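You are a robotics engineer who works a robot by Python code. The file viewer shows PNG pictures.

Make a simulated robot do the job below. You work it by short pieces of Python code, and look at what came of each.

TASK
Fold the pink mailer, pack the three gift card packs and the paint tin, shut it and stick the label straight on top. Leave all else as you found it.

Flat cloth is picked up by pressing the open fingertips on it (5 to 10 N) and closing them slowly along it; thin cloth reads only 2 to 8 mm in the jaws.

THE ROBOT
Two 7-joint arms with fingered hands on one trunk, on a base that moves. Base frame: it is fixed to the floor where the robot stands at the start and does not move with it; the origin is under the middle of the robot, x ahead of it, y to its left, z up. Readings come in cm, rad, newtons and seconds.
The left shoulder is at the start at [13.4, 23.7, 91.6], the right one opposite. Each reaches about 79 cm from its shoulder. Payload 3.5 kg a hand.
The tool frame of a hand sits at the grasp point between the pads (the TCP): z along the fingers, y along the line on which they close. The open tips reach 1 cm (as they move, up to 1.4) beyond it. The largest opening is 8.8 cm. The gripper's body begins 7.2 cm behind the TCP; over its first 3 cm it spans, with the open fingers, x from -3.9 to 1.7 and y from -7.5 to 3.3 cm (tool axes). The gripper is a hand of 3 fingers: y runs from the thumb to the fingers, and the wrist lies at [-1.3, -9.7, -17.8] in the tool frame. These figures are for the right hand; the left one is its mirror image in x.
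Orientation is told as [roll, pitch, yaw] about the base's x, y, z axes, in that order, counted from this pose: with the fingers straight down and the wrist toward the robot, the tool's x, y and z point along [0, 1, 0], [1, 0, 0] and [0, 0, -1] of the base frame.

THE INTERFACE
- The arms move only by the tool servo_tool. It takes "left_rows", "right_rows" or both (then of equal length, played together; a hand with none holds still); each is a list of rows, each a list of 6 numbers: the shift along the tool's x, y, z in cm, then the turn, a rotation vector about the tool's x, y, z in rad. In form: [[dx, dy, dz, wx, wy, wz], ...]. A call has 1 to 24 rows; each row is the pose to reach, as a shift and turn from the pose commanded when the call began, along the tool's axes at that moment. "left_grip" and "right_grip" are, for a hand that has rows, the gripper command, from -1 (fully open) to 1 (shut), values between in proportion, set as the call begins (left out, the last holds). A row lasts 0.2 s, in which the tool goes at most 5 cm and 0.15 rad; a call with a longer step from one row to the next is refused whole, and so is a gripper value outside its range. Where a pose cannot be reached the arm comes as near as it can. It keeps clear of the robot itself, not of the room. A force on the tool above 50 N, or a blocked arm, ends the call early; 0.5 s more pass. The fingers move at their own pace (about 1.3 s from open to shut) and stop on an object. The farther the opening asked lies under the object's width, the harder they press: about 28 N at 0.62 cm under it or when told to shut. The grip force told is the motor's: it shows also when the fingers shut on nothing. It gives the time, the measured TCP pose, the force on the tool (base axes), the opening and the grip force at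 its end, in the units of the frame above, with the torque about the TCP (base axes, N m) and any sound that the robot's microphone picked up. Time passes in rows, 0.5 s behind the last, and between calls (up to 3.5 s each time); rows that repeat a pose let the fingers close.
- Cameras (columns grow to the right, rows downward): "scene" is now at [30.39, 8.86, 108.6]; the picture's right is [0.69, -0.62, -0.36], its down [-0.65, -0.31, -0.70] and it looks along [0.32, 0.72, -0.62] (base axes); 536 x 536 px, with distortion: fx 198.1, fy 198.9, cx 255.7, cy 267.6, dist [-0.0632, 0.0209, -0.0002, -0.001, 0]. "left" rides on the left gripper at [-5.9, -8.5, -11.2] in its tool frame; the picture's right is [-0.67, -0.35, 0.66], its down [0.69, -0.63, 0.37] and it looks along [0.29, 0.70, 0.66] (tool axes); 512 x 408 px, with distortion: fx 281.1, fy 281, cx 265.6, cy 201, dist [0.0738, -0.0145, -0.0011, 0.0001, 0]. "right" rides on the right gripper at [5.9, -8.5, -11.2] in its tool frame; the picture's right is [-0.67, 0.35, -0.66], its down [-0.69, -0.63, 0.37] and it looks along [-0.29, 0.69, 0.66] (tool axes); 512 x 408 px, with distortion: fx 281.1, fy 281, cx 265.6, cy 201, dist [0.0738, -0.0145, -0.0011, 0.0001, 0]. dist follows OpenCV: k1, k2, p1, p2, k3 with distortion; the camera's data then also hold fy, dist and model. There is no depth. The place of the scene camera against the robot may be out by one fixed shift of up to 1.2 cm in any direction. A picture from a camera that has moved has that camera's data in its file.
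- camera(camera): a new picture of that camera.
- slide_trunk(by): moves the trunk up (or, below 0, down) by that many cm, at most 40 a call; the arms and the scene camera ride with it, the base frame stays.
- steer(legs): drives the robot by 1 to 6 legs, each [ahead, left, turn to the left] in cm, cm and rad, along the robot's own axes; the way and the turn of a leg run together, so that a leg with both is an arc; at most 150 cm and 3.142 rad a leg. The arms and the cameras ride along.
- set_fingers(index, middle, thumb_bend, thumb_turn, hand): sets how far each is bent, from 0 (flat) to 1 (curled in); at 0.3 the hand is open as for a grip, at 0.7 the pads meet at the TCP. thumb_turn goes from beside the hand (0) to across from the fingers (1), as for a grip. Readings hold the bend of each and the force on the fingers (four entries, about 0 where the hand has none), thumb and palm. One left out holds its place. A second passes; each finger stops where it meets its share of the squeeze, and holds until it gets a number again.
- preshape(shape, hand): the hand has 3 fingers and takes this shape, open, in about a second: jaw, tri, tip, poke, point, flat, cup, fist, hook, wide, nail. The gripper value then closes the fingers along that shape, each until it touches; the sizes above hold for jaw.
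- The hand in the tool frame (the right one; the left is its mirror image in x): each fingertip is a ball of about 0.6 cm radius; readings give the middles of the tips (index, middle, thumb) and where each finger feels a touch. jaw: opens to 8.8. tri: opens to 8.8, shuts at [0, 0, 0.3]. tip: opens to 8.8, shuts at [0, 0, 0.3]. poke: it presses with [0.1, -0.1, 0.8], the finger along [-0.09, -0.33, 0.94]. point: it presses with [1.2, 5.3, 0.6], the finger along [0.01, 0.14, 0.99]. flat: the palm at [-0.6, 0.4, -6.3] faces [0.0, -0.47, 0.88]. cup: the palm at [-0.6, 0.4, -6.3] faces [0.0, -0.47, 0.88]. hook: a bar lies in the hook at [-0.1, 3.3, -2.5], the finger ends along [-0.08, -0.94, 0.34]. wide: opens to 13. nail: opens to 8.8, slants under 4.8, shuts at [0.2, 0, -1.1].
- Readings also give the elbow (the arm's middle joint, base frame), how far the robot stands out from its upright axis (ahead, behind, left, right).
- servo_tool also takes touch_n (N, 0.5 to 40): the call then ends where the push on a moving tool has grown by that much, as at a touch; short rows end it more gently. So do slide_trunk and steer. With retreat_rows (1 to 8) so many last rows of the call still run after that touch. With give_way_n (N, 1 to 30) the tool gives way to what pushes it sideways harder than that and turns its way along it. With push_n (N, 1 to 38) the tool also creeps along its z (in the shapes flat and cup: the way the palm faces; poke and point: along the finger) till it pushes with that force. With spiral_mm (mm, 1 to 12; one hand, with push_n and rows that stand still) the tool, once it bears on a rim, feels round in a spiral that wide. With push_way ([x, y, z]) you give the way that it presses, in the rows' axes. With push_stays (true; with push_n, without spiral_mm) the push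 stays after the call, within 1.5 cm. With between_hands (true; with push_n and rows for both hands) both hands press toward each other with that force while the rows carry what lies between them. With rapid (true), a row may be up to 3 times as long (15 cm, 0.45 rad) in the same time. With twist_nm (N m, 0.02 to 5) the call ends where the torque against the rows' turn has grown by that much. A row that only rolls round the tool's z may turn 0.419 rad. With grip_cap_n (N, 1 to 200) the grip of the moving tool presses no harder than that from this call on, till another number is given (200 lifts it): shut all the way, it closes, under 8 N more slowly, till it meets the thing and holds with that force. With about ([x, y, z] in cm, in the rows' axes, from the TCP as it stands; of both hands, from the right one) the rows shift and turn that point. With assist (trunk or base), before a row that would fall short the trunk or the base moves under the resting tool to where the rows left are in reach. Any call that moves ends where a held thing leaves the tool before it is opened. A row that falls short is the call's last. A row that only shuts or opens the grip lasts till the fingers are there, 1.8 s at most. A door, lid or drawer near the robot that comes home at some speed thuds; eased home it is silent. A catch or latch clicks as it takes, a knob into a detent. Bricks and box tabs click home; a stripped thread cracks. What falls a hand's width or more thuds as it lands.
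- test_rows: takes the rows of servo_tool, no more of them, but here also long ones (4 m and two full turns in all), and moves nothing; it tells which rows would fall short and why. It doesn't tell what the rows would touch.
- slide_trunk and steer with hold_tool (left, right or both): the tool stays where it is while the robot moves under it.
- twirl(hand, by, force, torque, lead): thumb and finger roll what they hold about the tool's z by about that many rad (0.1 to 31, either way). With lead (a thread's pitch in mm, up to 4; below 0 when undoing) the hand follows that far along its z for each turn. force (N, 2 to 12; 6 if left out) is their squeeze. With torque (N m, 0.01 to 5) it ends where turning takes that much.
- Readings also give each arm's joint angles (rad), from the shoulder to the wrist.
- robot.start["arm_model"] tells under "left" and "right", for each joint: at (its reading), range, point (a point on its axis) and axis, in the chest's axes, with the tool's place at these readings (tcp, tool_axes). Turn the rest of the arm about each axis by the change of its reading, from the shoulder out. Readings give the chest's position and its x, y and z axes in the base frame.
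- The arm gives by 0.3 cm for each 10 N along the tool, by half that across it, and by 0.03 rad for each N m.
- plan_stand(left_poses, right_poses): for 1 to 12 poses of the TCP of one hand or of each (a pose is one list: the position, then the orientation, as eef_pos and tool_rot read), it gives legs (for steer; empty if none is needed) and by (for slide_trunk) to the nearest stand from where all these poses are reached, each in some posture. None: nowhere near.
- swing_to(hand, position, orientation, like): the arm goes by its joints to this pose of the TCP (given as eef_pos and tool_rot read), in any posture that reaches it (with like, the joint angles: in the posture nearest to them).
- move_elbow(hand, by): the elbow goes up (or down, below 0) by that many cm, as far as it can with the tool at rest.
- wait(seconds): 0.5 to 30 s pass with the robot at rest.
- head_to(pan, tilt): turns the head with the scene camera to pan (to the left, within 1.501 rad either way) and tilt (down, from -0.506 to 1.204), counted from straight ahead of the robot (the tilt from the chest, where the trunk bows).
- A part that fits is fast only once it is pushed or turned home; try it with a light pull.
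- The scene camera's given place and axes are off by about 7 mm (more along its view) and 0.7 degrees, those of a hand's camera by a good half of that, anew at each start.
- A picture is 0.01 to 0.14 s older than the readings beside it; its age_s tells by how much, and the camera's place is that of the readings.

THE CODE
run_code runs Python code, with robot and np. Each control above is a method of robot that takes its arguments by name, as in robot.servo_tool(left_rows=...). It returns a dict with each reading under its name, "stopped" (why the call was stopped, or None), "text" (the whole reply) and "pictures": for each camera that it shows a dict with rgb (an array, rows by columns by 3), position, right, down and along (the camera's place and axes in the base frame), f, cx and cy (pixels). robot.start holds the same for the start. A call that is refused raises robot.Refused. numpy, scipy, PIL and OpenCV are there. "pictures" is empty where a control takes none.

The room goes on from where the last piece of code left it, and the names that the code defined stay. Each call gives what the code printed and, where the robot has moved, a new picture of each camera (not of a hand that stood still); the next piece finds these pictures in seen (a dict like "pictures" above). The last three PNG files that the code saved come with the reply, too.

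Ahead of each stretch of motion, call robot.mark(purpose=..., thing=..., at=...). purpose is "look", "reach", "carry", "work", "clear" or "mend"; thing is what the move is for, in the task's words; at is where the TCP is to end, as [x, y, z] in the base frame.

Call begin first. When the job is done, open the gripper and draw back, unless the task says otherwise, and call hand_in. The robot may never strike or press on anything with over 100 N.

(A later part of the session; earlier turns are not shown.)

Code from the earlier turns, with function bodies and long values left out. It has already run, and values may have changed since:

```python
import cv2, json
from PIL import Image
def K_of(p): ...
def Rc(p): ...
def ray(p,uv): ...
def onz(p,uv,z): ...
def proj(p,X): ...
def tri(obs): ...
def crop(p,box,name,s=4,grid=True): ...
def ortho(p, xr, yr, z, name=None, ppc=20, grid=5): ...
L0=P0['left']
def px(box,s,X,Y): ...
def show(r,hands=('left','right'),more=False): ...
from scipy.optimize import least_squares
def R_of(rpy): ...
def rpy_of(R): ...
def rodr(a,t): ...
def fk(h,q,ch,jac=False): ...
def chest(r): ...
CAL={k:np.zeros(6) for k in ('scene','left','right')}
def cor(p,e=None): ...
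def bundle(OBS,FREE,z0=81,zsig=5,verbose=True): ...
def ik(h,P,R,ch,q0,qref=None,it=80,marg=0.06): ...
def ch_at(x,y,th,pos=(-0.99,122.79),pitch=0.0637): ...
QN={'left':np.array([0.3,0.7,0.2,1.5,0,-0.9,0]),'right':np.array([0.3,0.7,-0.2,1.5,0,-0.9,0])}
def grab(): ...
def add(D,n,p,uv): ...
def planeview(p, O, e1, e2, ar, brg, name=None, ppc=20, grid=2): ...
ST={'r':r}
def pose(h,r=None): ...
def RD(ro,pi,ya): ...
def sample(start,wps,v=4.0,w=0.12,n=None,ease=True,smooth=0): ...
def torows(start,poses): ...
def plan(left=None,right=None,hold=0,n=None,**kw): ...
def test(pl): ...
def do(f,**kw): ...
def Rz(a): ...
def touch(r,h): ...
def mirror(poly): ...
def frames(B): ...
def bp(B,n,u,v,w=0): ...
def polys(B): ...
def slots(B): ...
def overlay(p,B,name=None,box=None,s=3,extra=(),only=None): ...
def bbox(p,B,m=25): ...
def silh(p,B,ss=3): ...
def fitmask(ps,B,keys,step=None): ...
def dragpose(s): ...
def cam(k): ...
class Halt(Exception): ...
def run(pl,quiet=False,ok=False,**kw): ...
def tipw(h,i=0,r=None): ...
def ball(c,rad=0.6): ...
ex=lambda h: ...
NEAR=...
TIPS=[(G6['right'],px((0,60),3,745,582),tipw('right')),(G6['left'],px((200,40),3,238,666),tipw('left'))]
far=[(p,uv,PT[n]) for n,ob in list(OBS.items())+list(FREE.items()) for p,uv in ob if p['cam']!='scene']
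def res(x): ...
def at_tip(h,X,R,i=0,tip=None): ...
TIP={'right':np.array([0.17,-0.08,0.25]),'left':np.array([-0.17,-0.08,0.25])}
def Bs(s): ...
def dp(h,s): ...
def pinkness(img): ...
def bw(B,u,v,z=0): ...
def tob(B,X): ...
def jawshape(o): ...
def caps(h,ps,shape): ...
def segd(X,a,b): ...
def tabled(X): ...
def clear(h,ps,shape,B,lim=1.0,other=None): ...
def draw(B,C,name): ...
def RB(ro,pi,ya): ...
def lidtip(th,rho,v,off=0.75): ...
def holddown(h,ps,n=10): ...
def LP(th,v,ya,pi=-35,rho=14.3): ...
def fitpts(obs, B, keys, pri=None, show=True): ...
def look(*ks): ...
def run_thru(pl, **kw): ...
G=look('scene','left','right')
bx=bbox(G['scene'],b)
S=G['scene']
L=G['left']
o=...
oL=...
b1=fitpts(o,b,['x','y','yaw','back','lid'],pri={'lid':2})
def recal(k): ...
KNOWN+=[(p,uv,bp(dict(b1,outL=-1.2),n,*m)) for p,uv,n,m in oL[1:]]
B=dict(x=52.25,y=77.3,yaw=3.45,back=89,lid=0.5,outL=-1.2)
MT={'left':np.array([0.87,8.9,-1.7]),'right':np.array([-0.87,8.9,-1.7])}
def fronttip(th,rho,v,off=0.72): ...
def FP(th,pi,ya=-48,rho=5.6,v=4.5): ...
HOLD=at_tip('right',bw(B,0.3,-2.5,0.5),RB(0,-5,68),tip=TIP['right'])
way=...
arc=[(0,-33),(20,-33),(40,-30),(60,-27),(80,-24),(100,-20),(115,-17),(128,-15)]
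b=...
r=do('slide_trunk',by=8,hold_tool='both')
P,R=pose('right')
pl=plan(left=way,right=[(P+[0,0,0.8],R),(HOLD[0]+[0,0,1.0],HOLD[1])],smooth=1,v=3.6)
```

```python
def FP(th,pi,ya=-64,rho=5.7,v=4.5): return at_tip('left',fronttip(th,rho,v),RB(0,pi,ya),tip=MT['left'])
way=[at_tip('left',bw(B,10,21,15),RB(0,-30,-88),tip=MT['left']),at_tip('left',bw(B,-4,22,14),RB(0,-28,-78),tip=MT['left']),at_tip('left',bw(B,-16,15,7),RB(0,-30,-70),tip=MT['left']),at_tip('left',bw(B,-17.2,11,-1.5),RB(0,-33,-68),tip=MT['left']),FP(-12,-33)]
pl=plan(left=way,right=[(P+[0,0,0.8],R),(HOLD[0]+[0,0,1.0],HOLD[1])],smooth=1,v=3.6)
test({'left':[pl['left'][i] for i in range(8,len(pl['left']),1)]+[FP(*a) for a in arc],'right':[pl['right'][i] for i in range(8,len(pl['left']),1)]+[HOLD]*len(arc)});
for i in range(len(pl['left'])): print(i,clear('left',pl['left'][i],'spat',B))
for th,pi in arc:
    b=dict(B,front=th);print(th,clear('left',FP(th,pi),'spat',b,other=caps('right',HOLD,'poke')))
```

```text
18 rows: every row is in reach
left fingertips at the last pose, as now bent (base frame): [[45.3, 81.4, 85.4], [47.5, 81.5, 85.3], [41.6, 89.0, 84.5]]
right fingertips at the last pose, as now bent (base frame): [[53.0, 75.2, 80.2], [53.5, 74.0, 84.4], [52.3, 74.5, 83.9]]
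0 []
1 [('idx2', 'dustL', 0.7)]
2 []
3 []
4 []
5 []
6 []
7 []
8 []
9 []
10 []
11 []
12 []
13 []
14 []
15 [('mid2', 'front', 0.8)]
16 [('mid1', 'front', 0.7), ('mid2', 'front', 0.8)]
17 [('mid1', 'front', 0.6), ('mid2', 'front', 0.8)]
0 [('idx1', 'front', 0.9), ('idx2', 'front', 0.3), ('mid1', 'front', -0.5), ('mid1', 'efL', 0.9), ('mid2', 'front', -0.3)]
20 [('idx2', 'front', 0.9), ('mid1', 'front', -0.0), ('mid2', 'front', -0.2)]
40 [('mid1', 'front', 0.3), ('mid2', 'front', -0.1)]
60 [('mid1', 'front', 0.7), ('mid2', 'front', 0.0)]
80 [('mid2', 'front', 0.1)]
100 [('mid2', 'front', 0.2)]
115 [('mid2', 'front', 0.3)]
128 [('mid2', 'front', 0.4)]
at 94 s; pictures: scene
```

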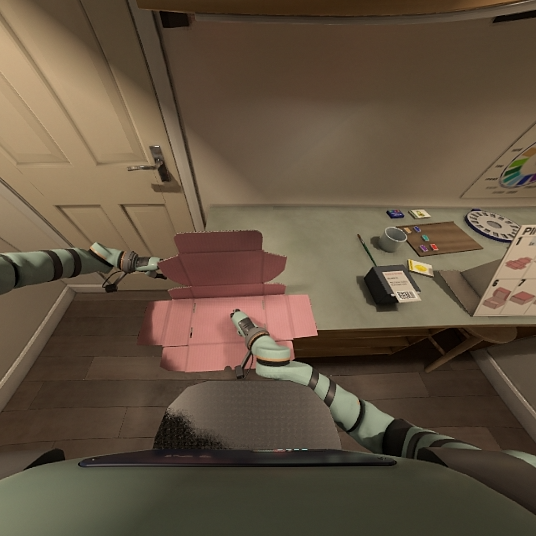

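```python
r=run(pl,quiet=True)
r=holddown('right',HOLD,16);print(tob(B,tipw('right')),tob(B,tipw('left',1)))
robot.mark(purpose='work',thing='pink mailer front wall',at=[float(x) for x in FP(130,-15)[0]])
arc=[(0,-33),(15,-33),(30,-31),(45,-29),(60,-27),(75,-25),(90,-22),(105,-19),(120,-16),(128,-15)]
r=run_thru(plan(left=[FP(*a) for a in arc],v=1.1,hold=2));touch(r,'left');show(r,('right',));print(tob(B,tipw('left',0)),tob(B,tipw('left',1)))
G=look('scene','left','right')
b=dict(B,front=120)
overlay(G['scene'],b,'a.png',bbox(G['scene'],b),5);overlay(G['left'],b,'b.png',None,2);overlay(G['right'],b,'c.png',None,2);
```

```text
t 99.7 stopped None
right pos [52.92, 74.72, 81.06] rot [-0.002, -0.089, 1.245] F [-0.4, -1.4, 16.8] open 0.01 gf 0.1 ff [17.4, 0.0, 0.0, 0.0, 0.0, 0.0]
   q [0.853, 0.539, -1.278, 1.759, 0.997, -0.838, 0.38] elbow [42.27, 36.59, 103.23] tips [[0.24, -0.31, 0.22], [-0.79, -0.37, -3.92], [0.59, -0.32, -3.44]] T [0.04, 0.08, -0.02]
  | right joints allow a turn about the tool's z of: [1.571, -4.363]
   miss right [ 0.041 -0.103 -0.066] 0.2
[ 0.183 -2.793  0.543] [-12.895   4.453  -1.837]
t 103.5 stopped None
left pos [42.37, 87.77, 81.54] rot [0.005, -0.272, -1.069] F [-3.0, -1.7, 2.5] open 7.03 gf 2.0 ff [0.0, 3.4, 0.0, 0.0, 0.0, 0.0]
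   q [0.681, 1.347, -1.632, 2.248, 2.353, 0.309, -1.669] elbow [31.16, 121.84, 114.77] tips [[-0.94, 8.11, -2.12], [0.93, 9.41, -2.19], [-0.54, -0.33, -3.4]] T [-0.14, -0.26, -0.28]
  | left joints allow a turn about the tool's z of: [5.236, -3.665]
   touch [None, [1.33, 9.69, -2.13], None] bend [0.0, 0.0, 1.0, 1.0]
t 103.5 stopped None
right pos [52.82, 74.58, 81.26] rot [-0.004, -0.091, 1.245] F [0.4, -4.8, 18.6] open 0.01 gf 0.0 ff [18.4, 0.0, 0.0, 0.0, 0.0, 0.0]
  | left joints allow a turn about the tool's z of: [5.236, -3.665]
[-6.996  4.091  5.486] [-4.779  3.777  5.912]
at 103 s; pictures: scene, right, left, a.png, b.png, c.png
```

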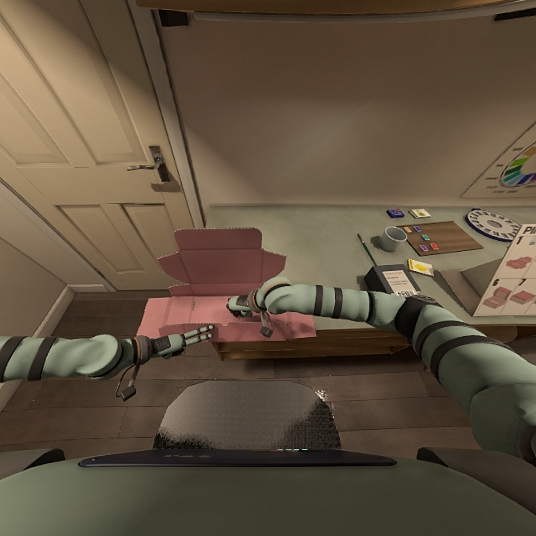

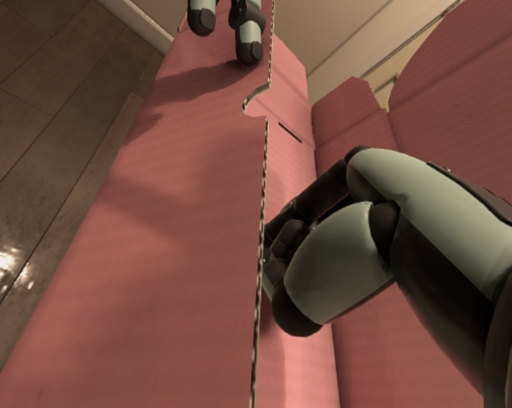

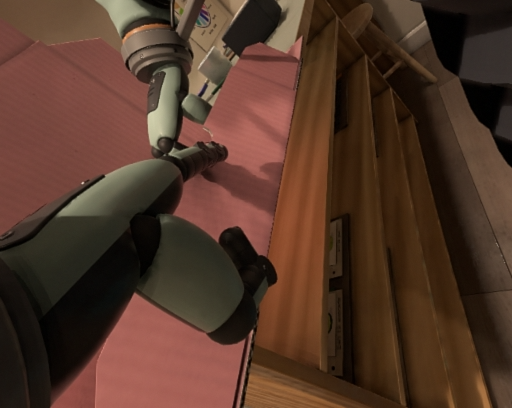

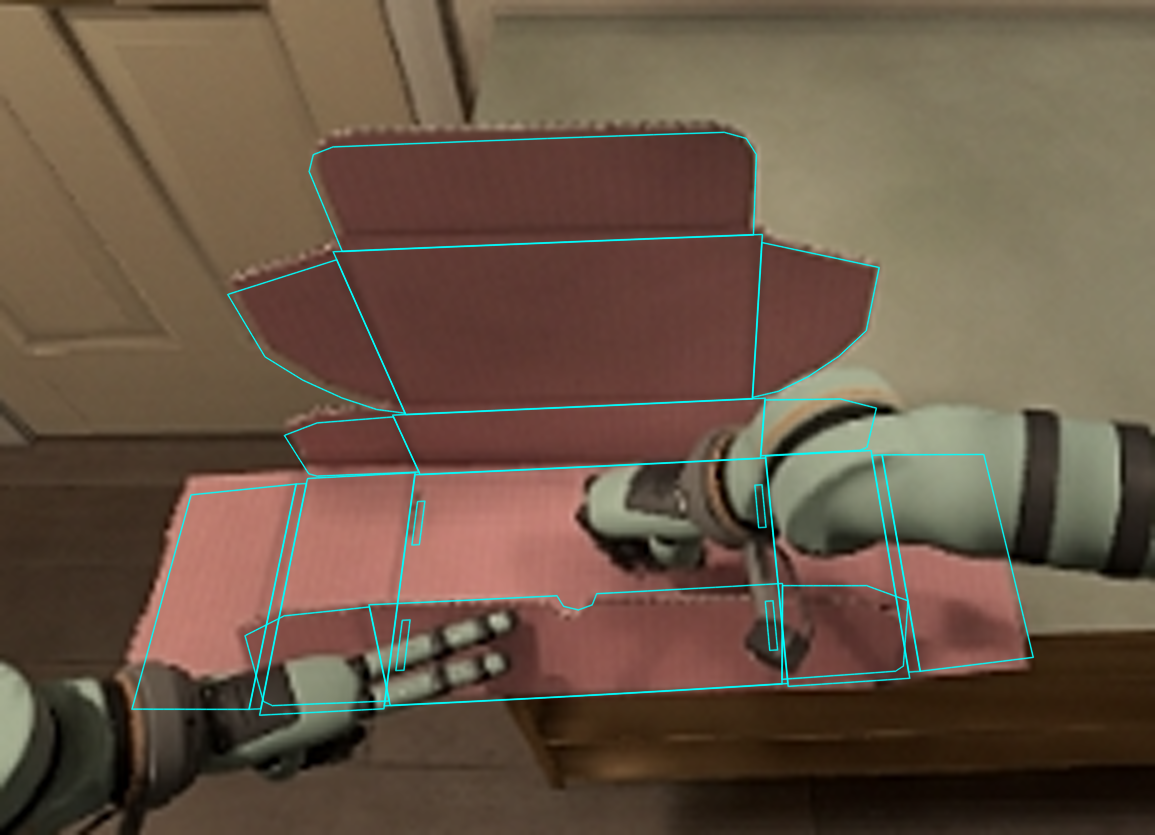

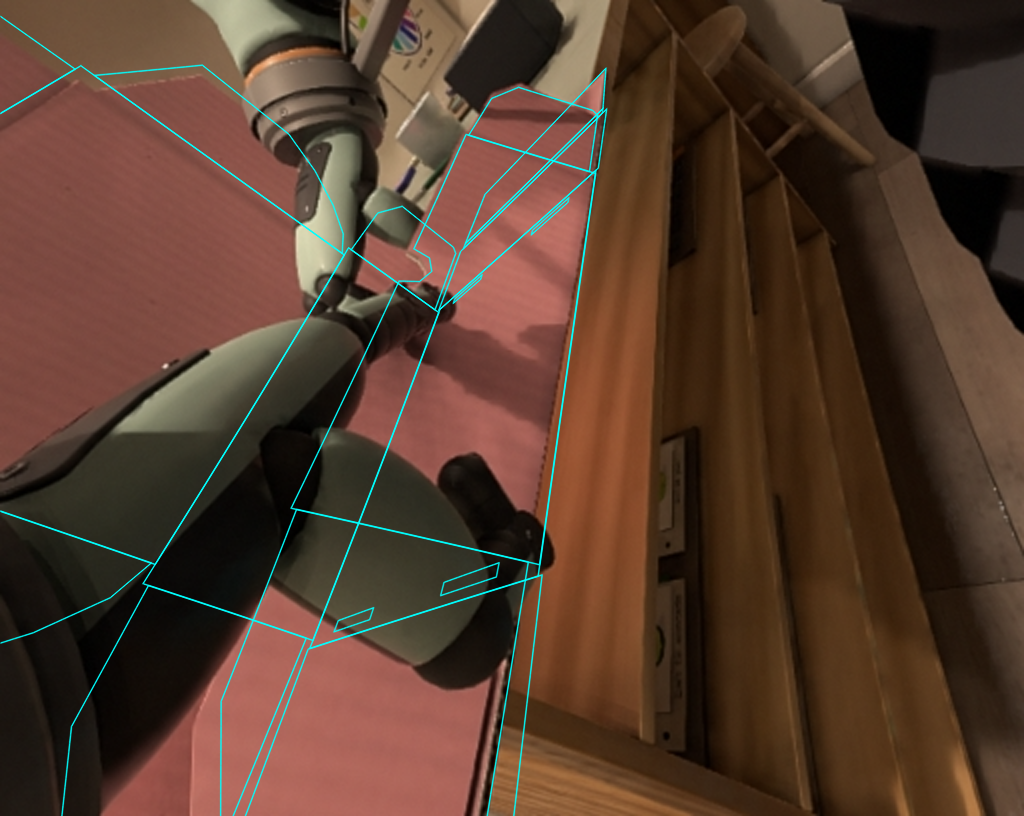

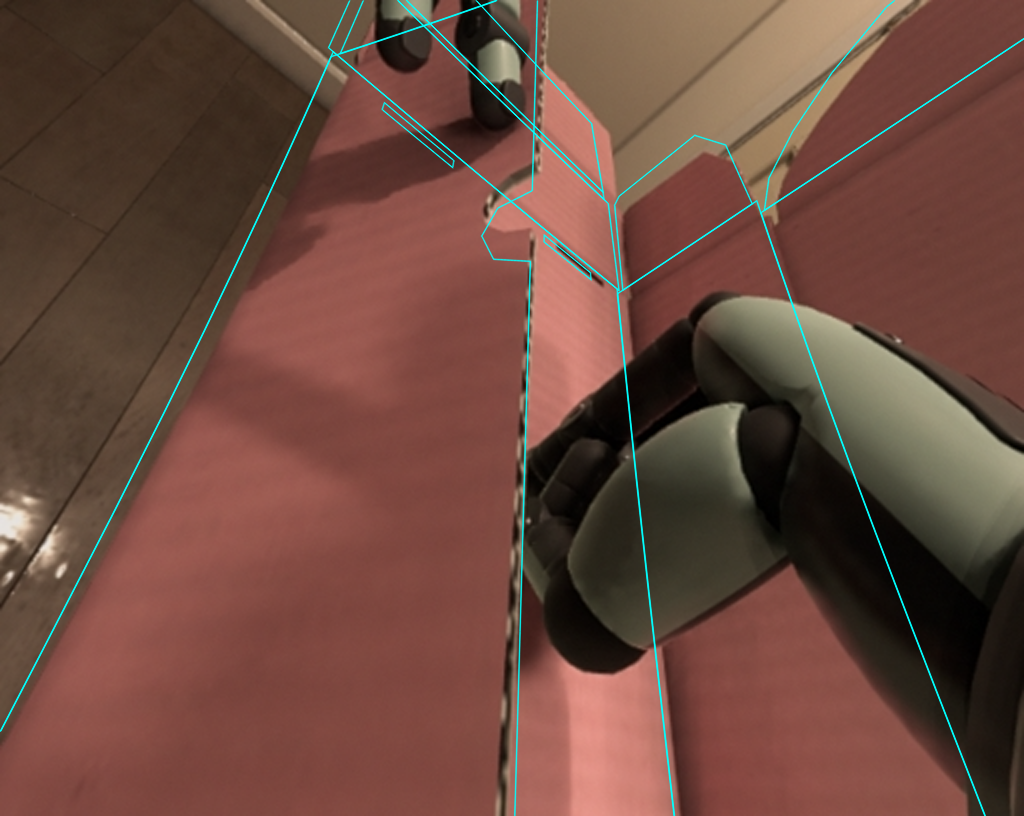

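```python
bx=bbox(G['scene'],b);S=G['scene'];Rr=G['right']
o=[(S,px(bx,5,*a),n,m) for a,n,m in [((188,479),'inL',(7,26.9)),((1028,666),'inR',(-7.1,-26.9)),((231,282),'dustL',(26.9,17.05)),((879,267),'dustR',(26.9,-17.05)),((240,626),'efL',(-13.2,18.75)),((286,424),'ebL',(13.15,18.75))]]
oR=[(Rr,px((0,0),2,*a),n,m) for a,n,m in [((541,170),'front',(-14.95,1.1)),((534,232),'front',(-14.95,-1.1)),((603,286),'base',(5.6,11.3)),((704,153),'ebL',(13.15,18.75)),((609,133),'inL',(7,26.9))]]
b=fitpts(o+oR,b,['x','y','yaw','front','back'],pri={'back':2})
B.update({k:b[k] for k in ('x','y','yaw')})
print(tob(B,tipw('left',1)),tob(B,fronttip(b['front'],6.3,4.5)))
```

```text
{'x': 52.68, 'y': 77.55, 'yaw': 1.75, 'back': 89.14, 'lid': 0.5, 'outL': -1.2, 'front': 114.95} 
 resid [ 2.  -0.3 -0.3 -0.8  0.2 -0.4  0.   0.4 -0.4 -0.5  0.3 -0.7 -0.7 -0.7  0.4  0.7 -0.7 -1.3  0.3 -1.7 -1.8  1.1]
[-5.327  3.397  5.912] [-5.645  4.5    6.016]
at 103 s; pictures: none, as the robot has not moved
```

```python
def bv(u,v,z): return Rz(B['yaw'])@np.array([u,v,z],float)
P,R=pose('left')
r=run_thru(plan(left=[(P+bv(0.65,0,-0.33),R),(P+bv(1.25,0,-0.78),R)],v=0.6,hold=2));print(tob(B,tipw('left',1)))
Rr=cam('right');Rr1=Rr
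robot.mark(purpose='clear',thing='pink mailer front wall',at=[float(x) for x in P+bv(-6,3,1)])
r=run_thru(plan(left=[(P+bv(-0.8,0,0.3),R),(P+bv(-3,0.3,0.7),R),(P+bv(-5.5,2.5,0.7),R)],v=1.8))
G=look('scene','left','right')
b=fitmask([G['scene']],dict(B,front=88),['x','y','yaw']);print(b)
overlay(G['scene'],b,'a.png',bbox(G['scene'],b),5);overlay(Rr1,dict(b,front=127),'b.png',None,2);overlay(G['right'],b,'c.png',None,2);
```

```text
t 105.4 stopped None
left pos [43.67, 87.85, 80.9] rot [0.01, -0.268, -1.073] F [-1.4, -0.4, 3.6] open 7.02 gf 2.0 ff [0.0, 4.3, 0.0, 0.1, 0.0, 0.1]
   q [0.689, 1.323, -1.62, 2.197, 2.356, 0.276, -1.641] elbow [31.71, 121.91, 114.19] tips [[-0.94, 8.11, -2.12], [1.37, 8.85, -1.61], [-0.54, -0.33, -3.4]] T [-0.22, -0.27, -0.2]
  | left joints allow a turn about the tool's z of: [5.236, -3.665]
[-3.832  3.945  4.539]
t 107.7 stopped None
left pos [36.8, 90.33, 81.9] rot [-0.004, -0.264, -1.051] F [-0.4, -0.6, 0.3] open 7.02 gf 0.0 ff [0.0, 0.0, 0.0, 0.0, 0.0, 0.0]
   q [0.424, 1.464, -1.525, 2.337, 2.103, 0.309, -1.567] elbow [26.12, 123.62, 116.05] tips [[-0.94, 8.11, -2.12], [0.84, 8.96, -1.76], [-0.54, -0.33, -3.4]] T [-0.01, 0.01, -0.01]
  | left joints allow a turn about the tool's z of: [5.236, -2.793]
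{'x': 52.92, 'y': 77.97, 'yaw': 1.05, 'back': 89, 'lid': 0.5, 'outL': -1.2, 'front': 88}
at 108 s; pictures: scene, left, a.png, b.png, c.png
```

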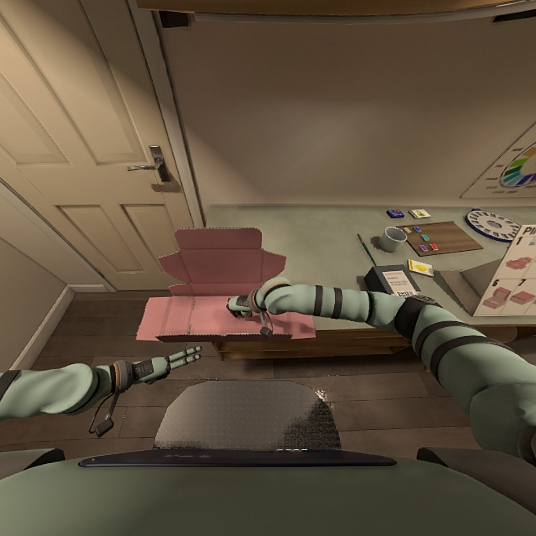

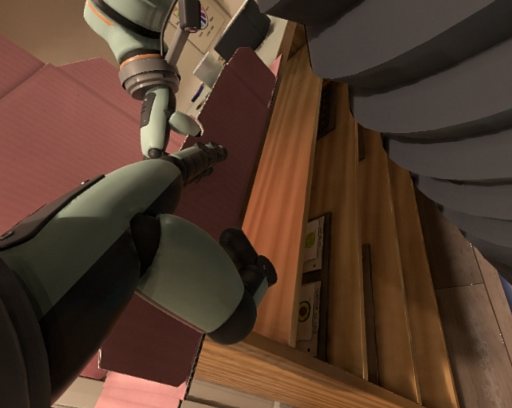

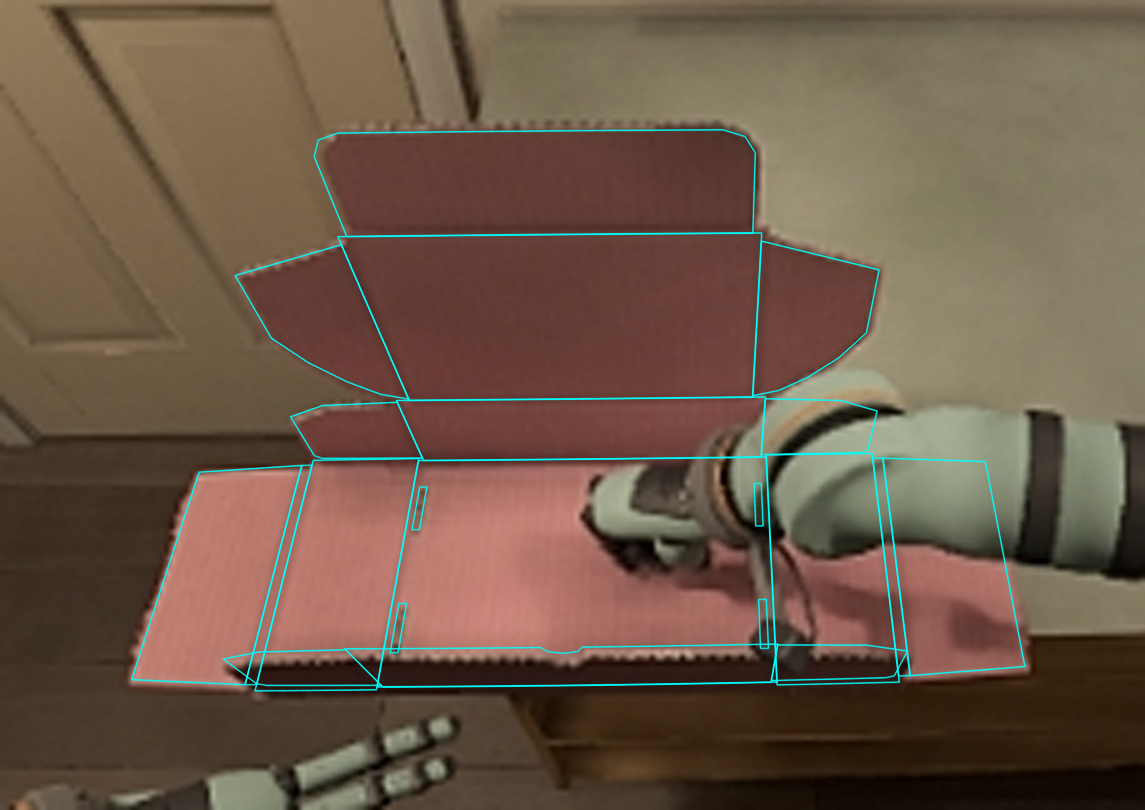

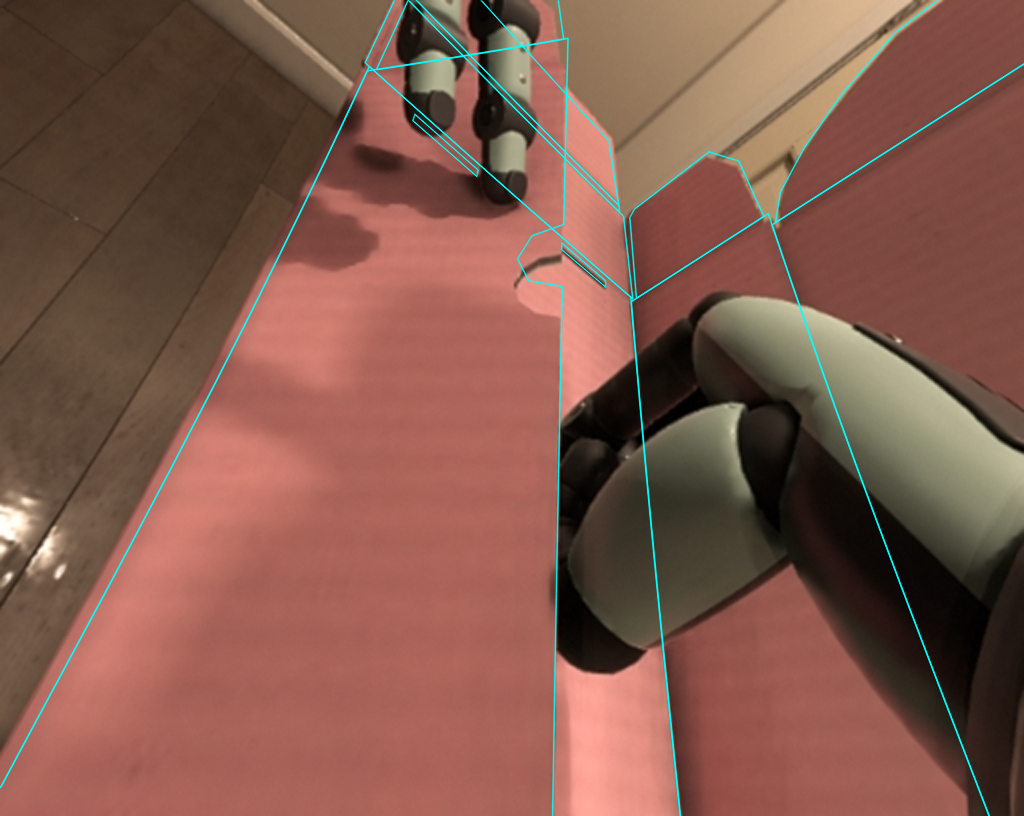

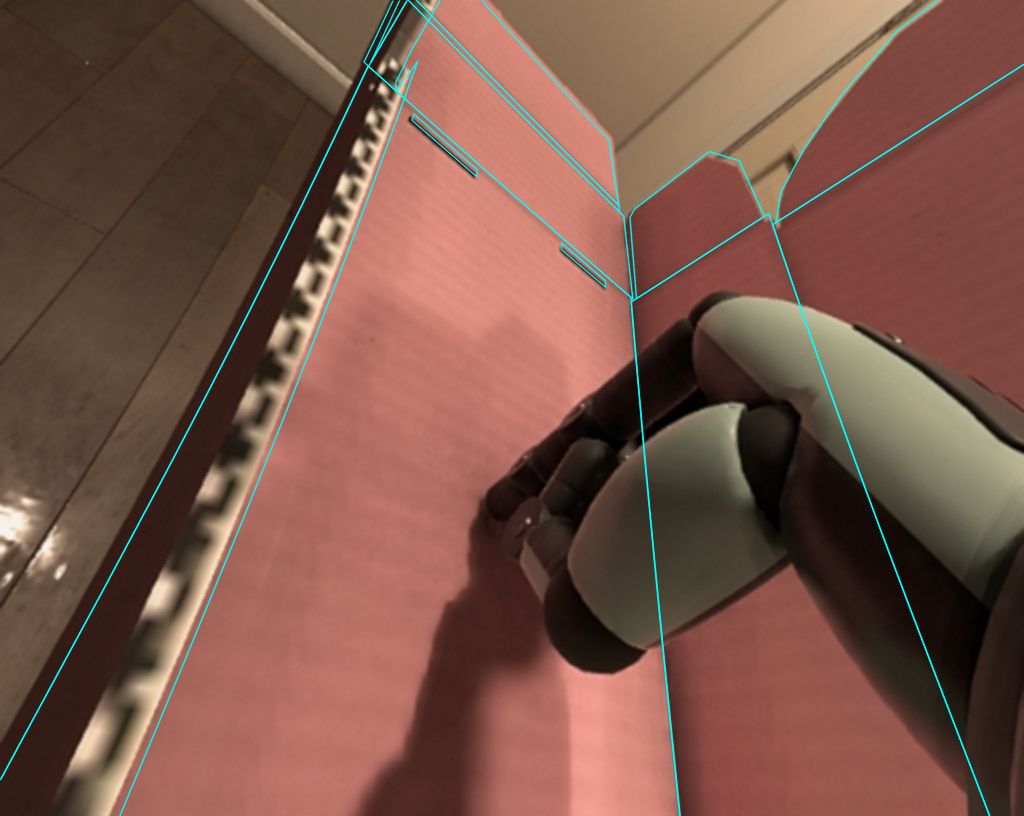

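```python
B.update(x=52.85,y=77.8,yaw=1.15,front=87)
L8=G['left']
im=L8['rgb'][190:380,280:360];im=np.clip(im.astype('f4')*2.2,0,255).astype('u1')
Image.fromarray(cv2.resize(im,None,fx=6,fy=6,interpolation=cv2.INTER_CUBIC)).save('a.png')
print(ray(cor(L8),[(312,245),(310,315)]),L8['position'])
im=L0['rgb'][180:320,230:370];im=np.clip(im.astype('f4')*2.2,0,255).astype('u1')
Image.fromarray(cv2.resize(im,None,fx=6,fy=6,interpolation=cv2.INTER_CUBIC)).save('b.png')
```

```text
[[ 0.591 -0.485 -0.645]
 [ 0.638 -0.278 -0.718]] [26.22 97.01 90.61]
at 108 s; pictures: a.png, b.png
```

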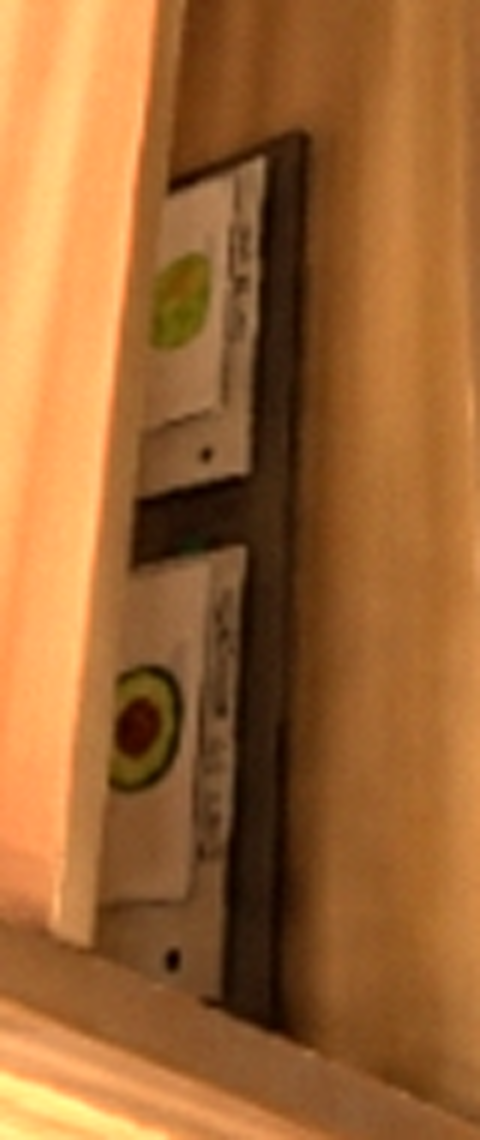

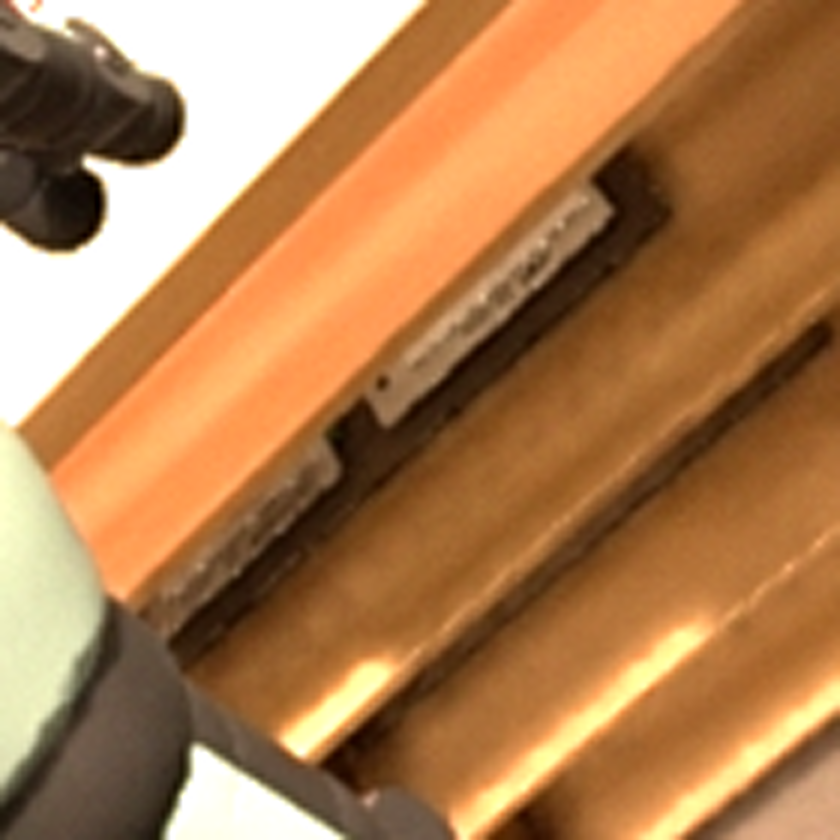

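```python
JT={'left':np.array([[-0.5,4.85,0.22],[0.95,5.0,0.3]]),'right':np.array([[0.5,4.9,0.27],[-0.87,5.0,0.33]])}
def on_face(h,X,n,R,tips=None,off=0.7):
    # put the midpoint of the tips over X, and the deepest tip 'off' from the plane (X,n)
    T=(JT[h] if tips is None else tips)@R.T;m=T.mean(0);P=X-m
    d=((P+T-X)@n).min();return (P+n*(off-d),R)
def EP(h,front,phi,pi,ya,rho=5.2,z=2.8,off=0.7):
    s=1 if h=='left' else -1;sg=1 if front else -1;f=np.radians(phi)
    X=bw(B,(-7.7 if front else 7.65)+sg*rho*np.sin(f),s*(11.5+rho*np.cos(f)),z);n=bv(-sg*np.cos(f),s*np.sin(f),0)
    return on_face(h,X,n,RB(0,pi,-s*ya),off=off)
FE=[(-12,-8,55),(0,-8,57),(20,-8,60),(40,-8,65),(60,-8,70),(80,-8,78),(100,-8,85),(115,-8,90),(124,-8,92)]
BE=[(-14,-8,98),(0,-8,98),(20,-8,96),(40,-8,94),(60,-8,92),(80,-8,90),(100,-8,86),(115,-8,84),(124,-8,82)]
ch=chest(ST['r']);q=QN['left'];CR=caps('right',pose('right'),'poke')
for fr,Ls in ((True,FE),(False,BE)):
  for a in Ls:
    ps=EP('left',fr,*a);b=dict(B,**({'efL':max(a[0],0)} if fr else {'efL':87,'ebL':max(a[0],0)}))
    q,ep,er,pts=ik('left',*ps,ch,q);print(a,q.round(2),round(ep,1),round(np.linalg.norm(pts[5]-pts[1]),1),clear('left',ps,8.8,b,lim=0.8,other=CR))
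print(ST['r']['left_joint angles'])
P,R=pose('left')
test({'left':[EP('left',True,*a) for a in FE]+[EP('left',False,*a) for a in BE]});
```

```text
(-12, -8, 55) [-0.54  0.85 -0.02  2.25  1.52 -0.98 -0.57] 0.0 30.6 [('mid1', 'efL', 0.7)]
(0, -8, 57) [-0.48  0.88 -0.03  2.21  1.58 -1.   -0.59] 0.0 31.7 [('mid1', 'efL', -0.3), ('mid2', 'efL', -0.1)]
(20, -8, 60) [-0.38  0.91 -0.06  2.14  1.65 -1.04 -0.62] 0.0 33.3 [('idx1', 'efL', 0.7), ('mid1', 'efL', -0.3), ('mid2', 'efL', -0.1)]
(40, -8, 65) [-0.26  0.93 -0.12  2.06  1.74 -1.1  -0.66] 0.0 35.1 [('idx1', 'efL', 0.4), ('idx2', 'efL', 0.6), ('mid1', 'efL', -0.2), ('mid2', 'efL', -0.0)]
(60, -8, 70) [-0.14  0.93 -0.19  2.    1.79 -1.16 -0.69] 0.0 36.5 [('idx1', 'efL', 0.2), ('idx2', 'efL', 0.3), ('mid1', 'efL', -0.1), ('mid2', 'efL', -0.0)]
(80, -8, 78) [-0.    0.93 -0.27  1.93  1.88 -1.26 -0.74] 0.0 38.2 [('idx1', 'efL', -0.0), ('idx2', 'efL', 0.0), ('mid1', 'efL', 0.0), ('mid2', 'efL', 0.0)]
(100, -8, 85) [ 0.1   0.91 -0.34  1.88  1.93 -1.34 -0.78] 0.0 39.3 [('idx1', 'efL', -0.1), ('idx2', 'efL', -0.1), ('mid1', 'efL', 0.3), ('mid2', 'efL', 0.3)]
(115, -8, 90) [ 0.16  0.89 -0.39  1.85  1.97 -1.39 -0.81] 0.0 40.0 [('idx1', 'efL', 0.0), ('idx2', 'efL', -0.0), ('mid1', 'efL', 0.6), ('mid2', 'efL', 0.5)]
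(124, -8, 92) [ 0.18  0.88 -0.41  1.85  1.97 -1.41 -0.81] 0.0 40.0 [('idx1', 'efL', 0.0), ('idx2', 'efL', -0.0), ('mid1', 'efL', 0.8), ('mid2', 'efL', 0.7)]
(-14, -8, 98) [ 0.65  0.77 -0.48  1.06  2.28 -1.77 -1.12] 0.0 53.6 []
(0, -8, 98) [ 0.6   0.8  -0.47  1.12  2.28 -1.75 -1.11] 0.0 52.7 [('idx1', 'ebL', -0.2), ('idx2', 'ebL', -0.0)]
(20, -8, 96) [ 0.51  0.85 -0.45  1.26  2.26 -1.69 -1.07] 0.0 50.8 [('idx1', 'ebL', -0.2), ('idx2', 'ebL', -0.1)]
(40, -8, 94) [ 0.42  0.89 -0.43  1.4   2.22 -1.61 -1.02] 0.0 48.6 [('idx1', 'ebL', -0.2), ('idx2', 'ebL', -0.0)]
(60, -8, 92) [ 0.35  0.9  -0.42  1.52  2.17 -1.53 -0.97] 0.0 46.5 [('idx1', 'ebL', -0.2), ('idx2', 'ebL', -0.1), ('mid1', 'ebL', 0.5), ('mid2', 'ebL', 0.5)]
(80, -8, 90) [ 0.31  0.9  -0.42  1.61  2.1  -1.46 -0.91] 0.0 44.8 [('idx1', 'ebL', -0.2), ('idx2', 'ebL', -0.1), ('mid1', 'ebL', 0.1), ('mid2', 'ebL', 0.2)]
(100, -8, 86) [ 0.28  0.89 -0.42  1.7   2.01 -1.37 -0.83] 0.0 43.2 [('idx1', 'ebL', 0.2), ('idx2', 'ebL', 0.2), ('mid1', 'ebL', 0.1), ('mid2', 'ebL', 0.1)]
(115, -8, 84) [ 0.27  0.87 -0.43  1.73  1.95 -1.33 -0.77] 0.0 42.5 [('idx1', 'ebL', 0.5), ('idx2', 'ebL', 0.5), ('mid1', 'ebL', 0.1), ('mid2', 'ebL', 0.1)]
(124, -8, 82) [ 0.27  0.86 -0.43  1.75  1.9  -1.29 -0.73] 0.0 42.0 [('idx1', 'ebL', 0.7), ('idx2', 'ebL', 0.7), ('mid1', 'ebL', 0.1), ('mid2', 'ebL', 0.1)]
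[0.424, 1.464, -1.525, 2.337, 2.103, 0.309, -1.567]
18 rows: every row is in reach
left fingertips at the last pose, as now bent (base frame): [[54.7, 84.4, 85.9], [56.7, 83.8, 85.7], [53.8, 92.9, 86.1]]
at 108 s; pictures: scene
```

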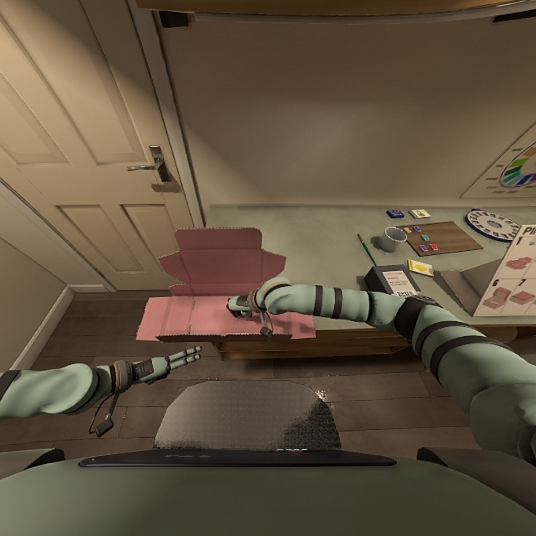

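```python
FE=[(-14,-12,57),(0,-12,58),(15,-12,60),(30,-12,63),(45,-12,66),(60,-12,70),(75,-12,76),(90,-12,82),(105,-12,86),(117,-12,90),(125,-12,92)]
def EQ(h,fr,a,**k): return EP(h,fr,*a,**dict(dict(z=3.2),**k))
robot.mark(purpose='reach',thing='pink mailer left front ear',at=[float(x) for x in EQ('left',True,FE[0])[0]])
r=do('preshape',shape='jaw',hand='left')
pl=plan(left=[EQ('left',True,FE[0])],v=3);test(pl)
print([clear('left',p,8.8,B,lim=0.5) for p in pl['left']])
r=run(pl)
assert abs(r['left_fingertips'][2][1]+5)<0.4
robot.mark(purpose='work',thing='pink mailer left front ear',at=[float(x) for x in EQ('left',True,FE[-1])[0]])
r=run_thru(plan(left=[EQ('left',True,a) for a in FE[1:]],v=1.3,hold=1));touch(r,'left')
G=look('scene','left','right');b=dict(B,efL=124)
overlay(G['scene'],b,'a.png',bbox(G['scene'],b),5);overlay(G['left'],b,'b.png',None,2);overlay(G['right'],b,'c.png',None,2);
```

```text
3 rows: every row is in reach
left fingertips at the last pose, as now bent (base frame): [[41.9, 93.1, 83.9], [43.1, 93.9, 83.6], [36.8, 101.6, 81.6]]
[[], [], []]
t 109.8 stopped None
left pos [39.2, 97.81, 82.69] rot [0.002, -0.212, -0.976] F [-0.9, 0.7, -0.2] open 8.1 gf 0.1 ff [0.0, 0.1, 0.0, 0.0, 0.0, 0.0]
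   q [0.091, 1.613, -1.084, 2.255, 1.445, 0.105, -0.705] elbow [22.22, 124.84, 119.74] tips [[-0.5, 4.99, 0.2], [0.95, 5.01, 0.34], [0.04, -5.03, 0.08]] T [0.04, -0.01, 0.01]
  | left joints allow a turn about the tool's z of: [0.0, 0.0]
   miss left [-0.078  0.111 -0.01 ] 0.2
t 112.9 stopped None
left pos [49.82, 91.85, 82.8] rot [-0.005, -0.209, -1.586] F [-0.2, 1.8, 0.5] open 8.01 gf 0.0 ff [1.1, 0.0, 0.0, 0.1, 0.0, 0.0]
   q [1.457, 1.169, -2.295, 1.84, 0.182, 0.531, 0.461] elbow [42.24, 115.75, 123.58] tips [[-0.53, 4.9, 0.2], [0.98, 4.97, 0.37], [0.04, -5.03, 0.08]] T [0.01, -0.03, 0.01]
  | left joints allow a turn about the tool's z of: [3.84, -0.524]
   touch [[-0.79, 5.39, 0.53], None, None] bend [0.32, 0.3, 0.34, 0.97]
at 113 s; pictures: scene, left, a.png, b.png, c.png
```

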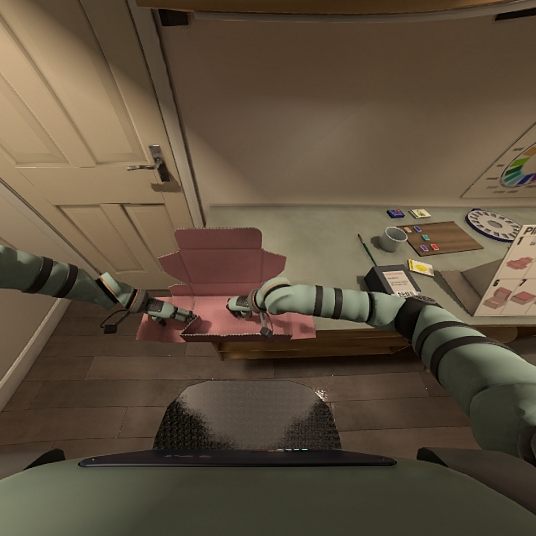

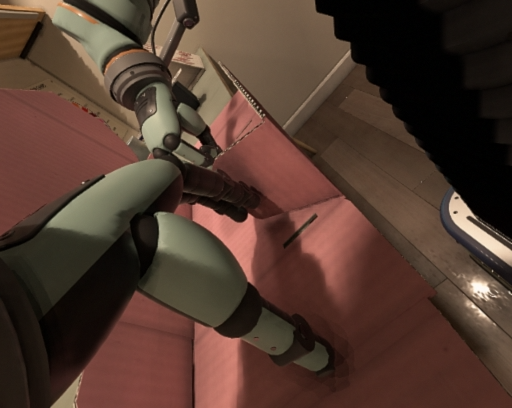

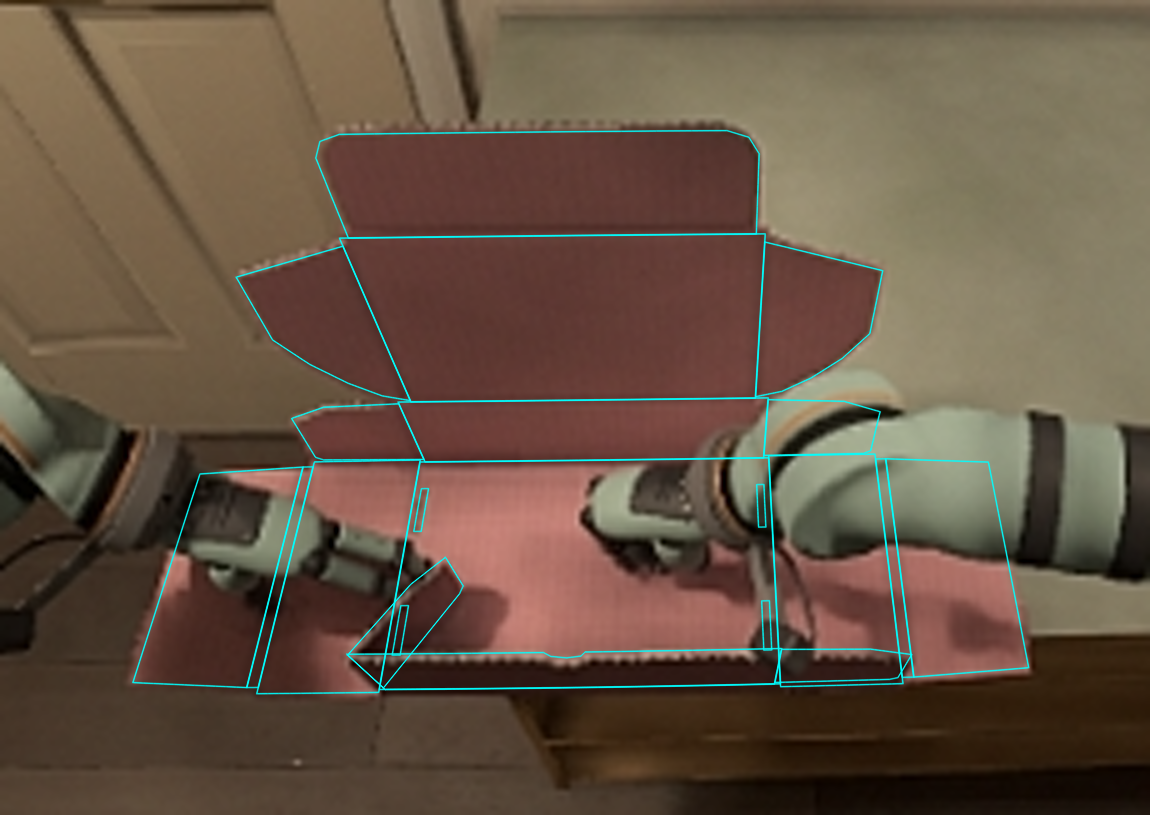

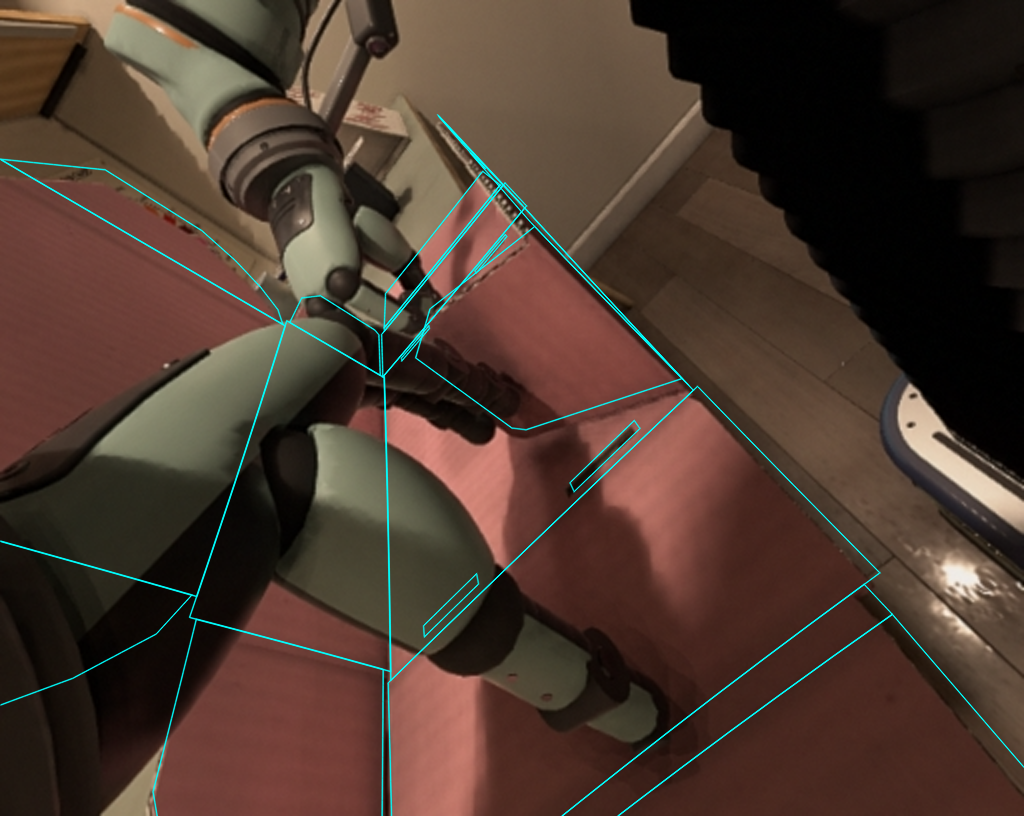

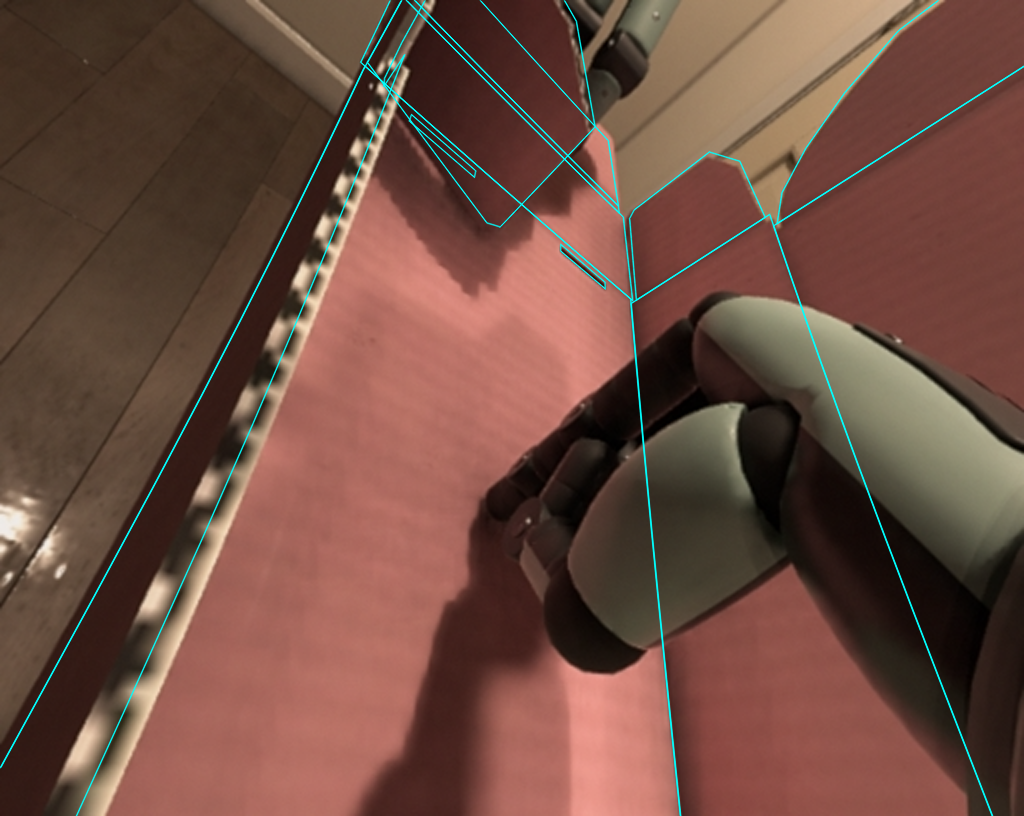

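```python
def tips_at(h,uvz,pi,ya,ro=0): 
    s=1 if h=='left' else -1;u,v,z=uvz
    return at_tip(h,bw(B,u,s*v,z),RB(ro*s,pi,-s*ya),tip=JT[h].mean(0))
BE=[(-16,-12,96),(0,-12,96),(15,-12,95),(30,-12,94),(45,-12,93),(60,-12,92),(75,-12,90),(90,-12,88),(105,-12,86),(117,-12,84),(125,-12,82)]
B['efL']=87
way=[tips_at('left',(-1.5,13.5,3.3),-12,90),tips_at('left',(3.5,20.3,3.5),-12,90),tips_at('left',(7.5,21,3.5),-12,92),tips_at('left',(10.5,20,3.4),-12,95),EQ('left',False,BE[0])]
pl=plan(left=way,v=3)
print([clear('left',p,8.8,B,lim=0.5) for p in pl['left']])
test({'left':pl['left']+[EQ('left',False,a) for a in BE[1:]]})
robot.mark(purpose='reach',thing='pink mailer left rear ear',at=[float(x) for x in way[-1][0]])
r=run(pl)
G=look('scene','left','right');b=dict(B)
overlay(G['scene'],b,'a.png',bbox(G['scene'],b),5);overlay(G['right'],b,'c.png',None,2);
```

```text
[[('idx1', 'efL', -0.7), ('idx2', 'efL', 0.4), ('mid1', 'efL', -0.2), ('mid2', 'efL', 0.5)], [], [], [], [], [], [], [], [], []]
20 rows: every row is in reach
left fingertips at the last pose, as now bent (base frame): [[54.6, 87.5, 83.4], [56.1, 87.4, 83.3], [53.6, 97.0, 81.6]]
t 116.8 stopped None
left pos [63.14, 99.15, 82.79] rot [0.0, -0.205, -1.658] F [-0.1, 0.9, -0.8] open 8.09 gf 0.0 ff [0.1, 0.0, 0.0, 0.0, 0.1, 0.0]
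   q [1.349, 0.963, -2.164, 1.066, -0.223, 1.213, 0.522] elbow [45.58, 112.13, 119.01] tips [[-0.48, 5.04, 0.19], [0.88, 5.01, 0.43], [0.04, -5.03, 0.08]] T [0.01, -0.03, 0.03]
  | left joints allow a turn about the tool's z of: [4.014, -2.967]
   miss left [-0.029  0.165  0.09 ] 0.3
at 117 s; pictures: scene, left, a.png, c.png
```

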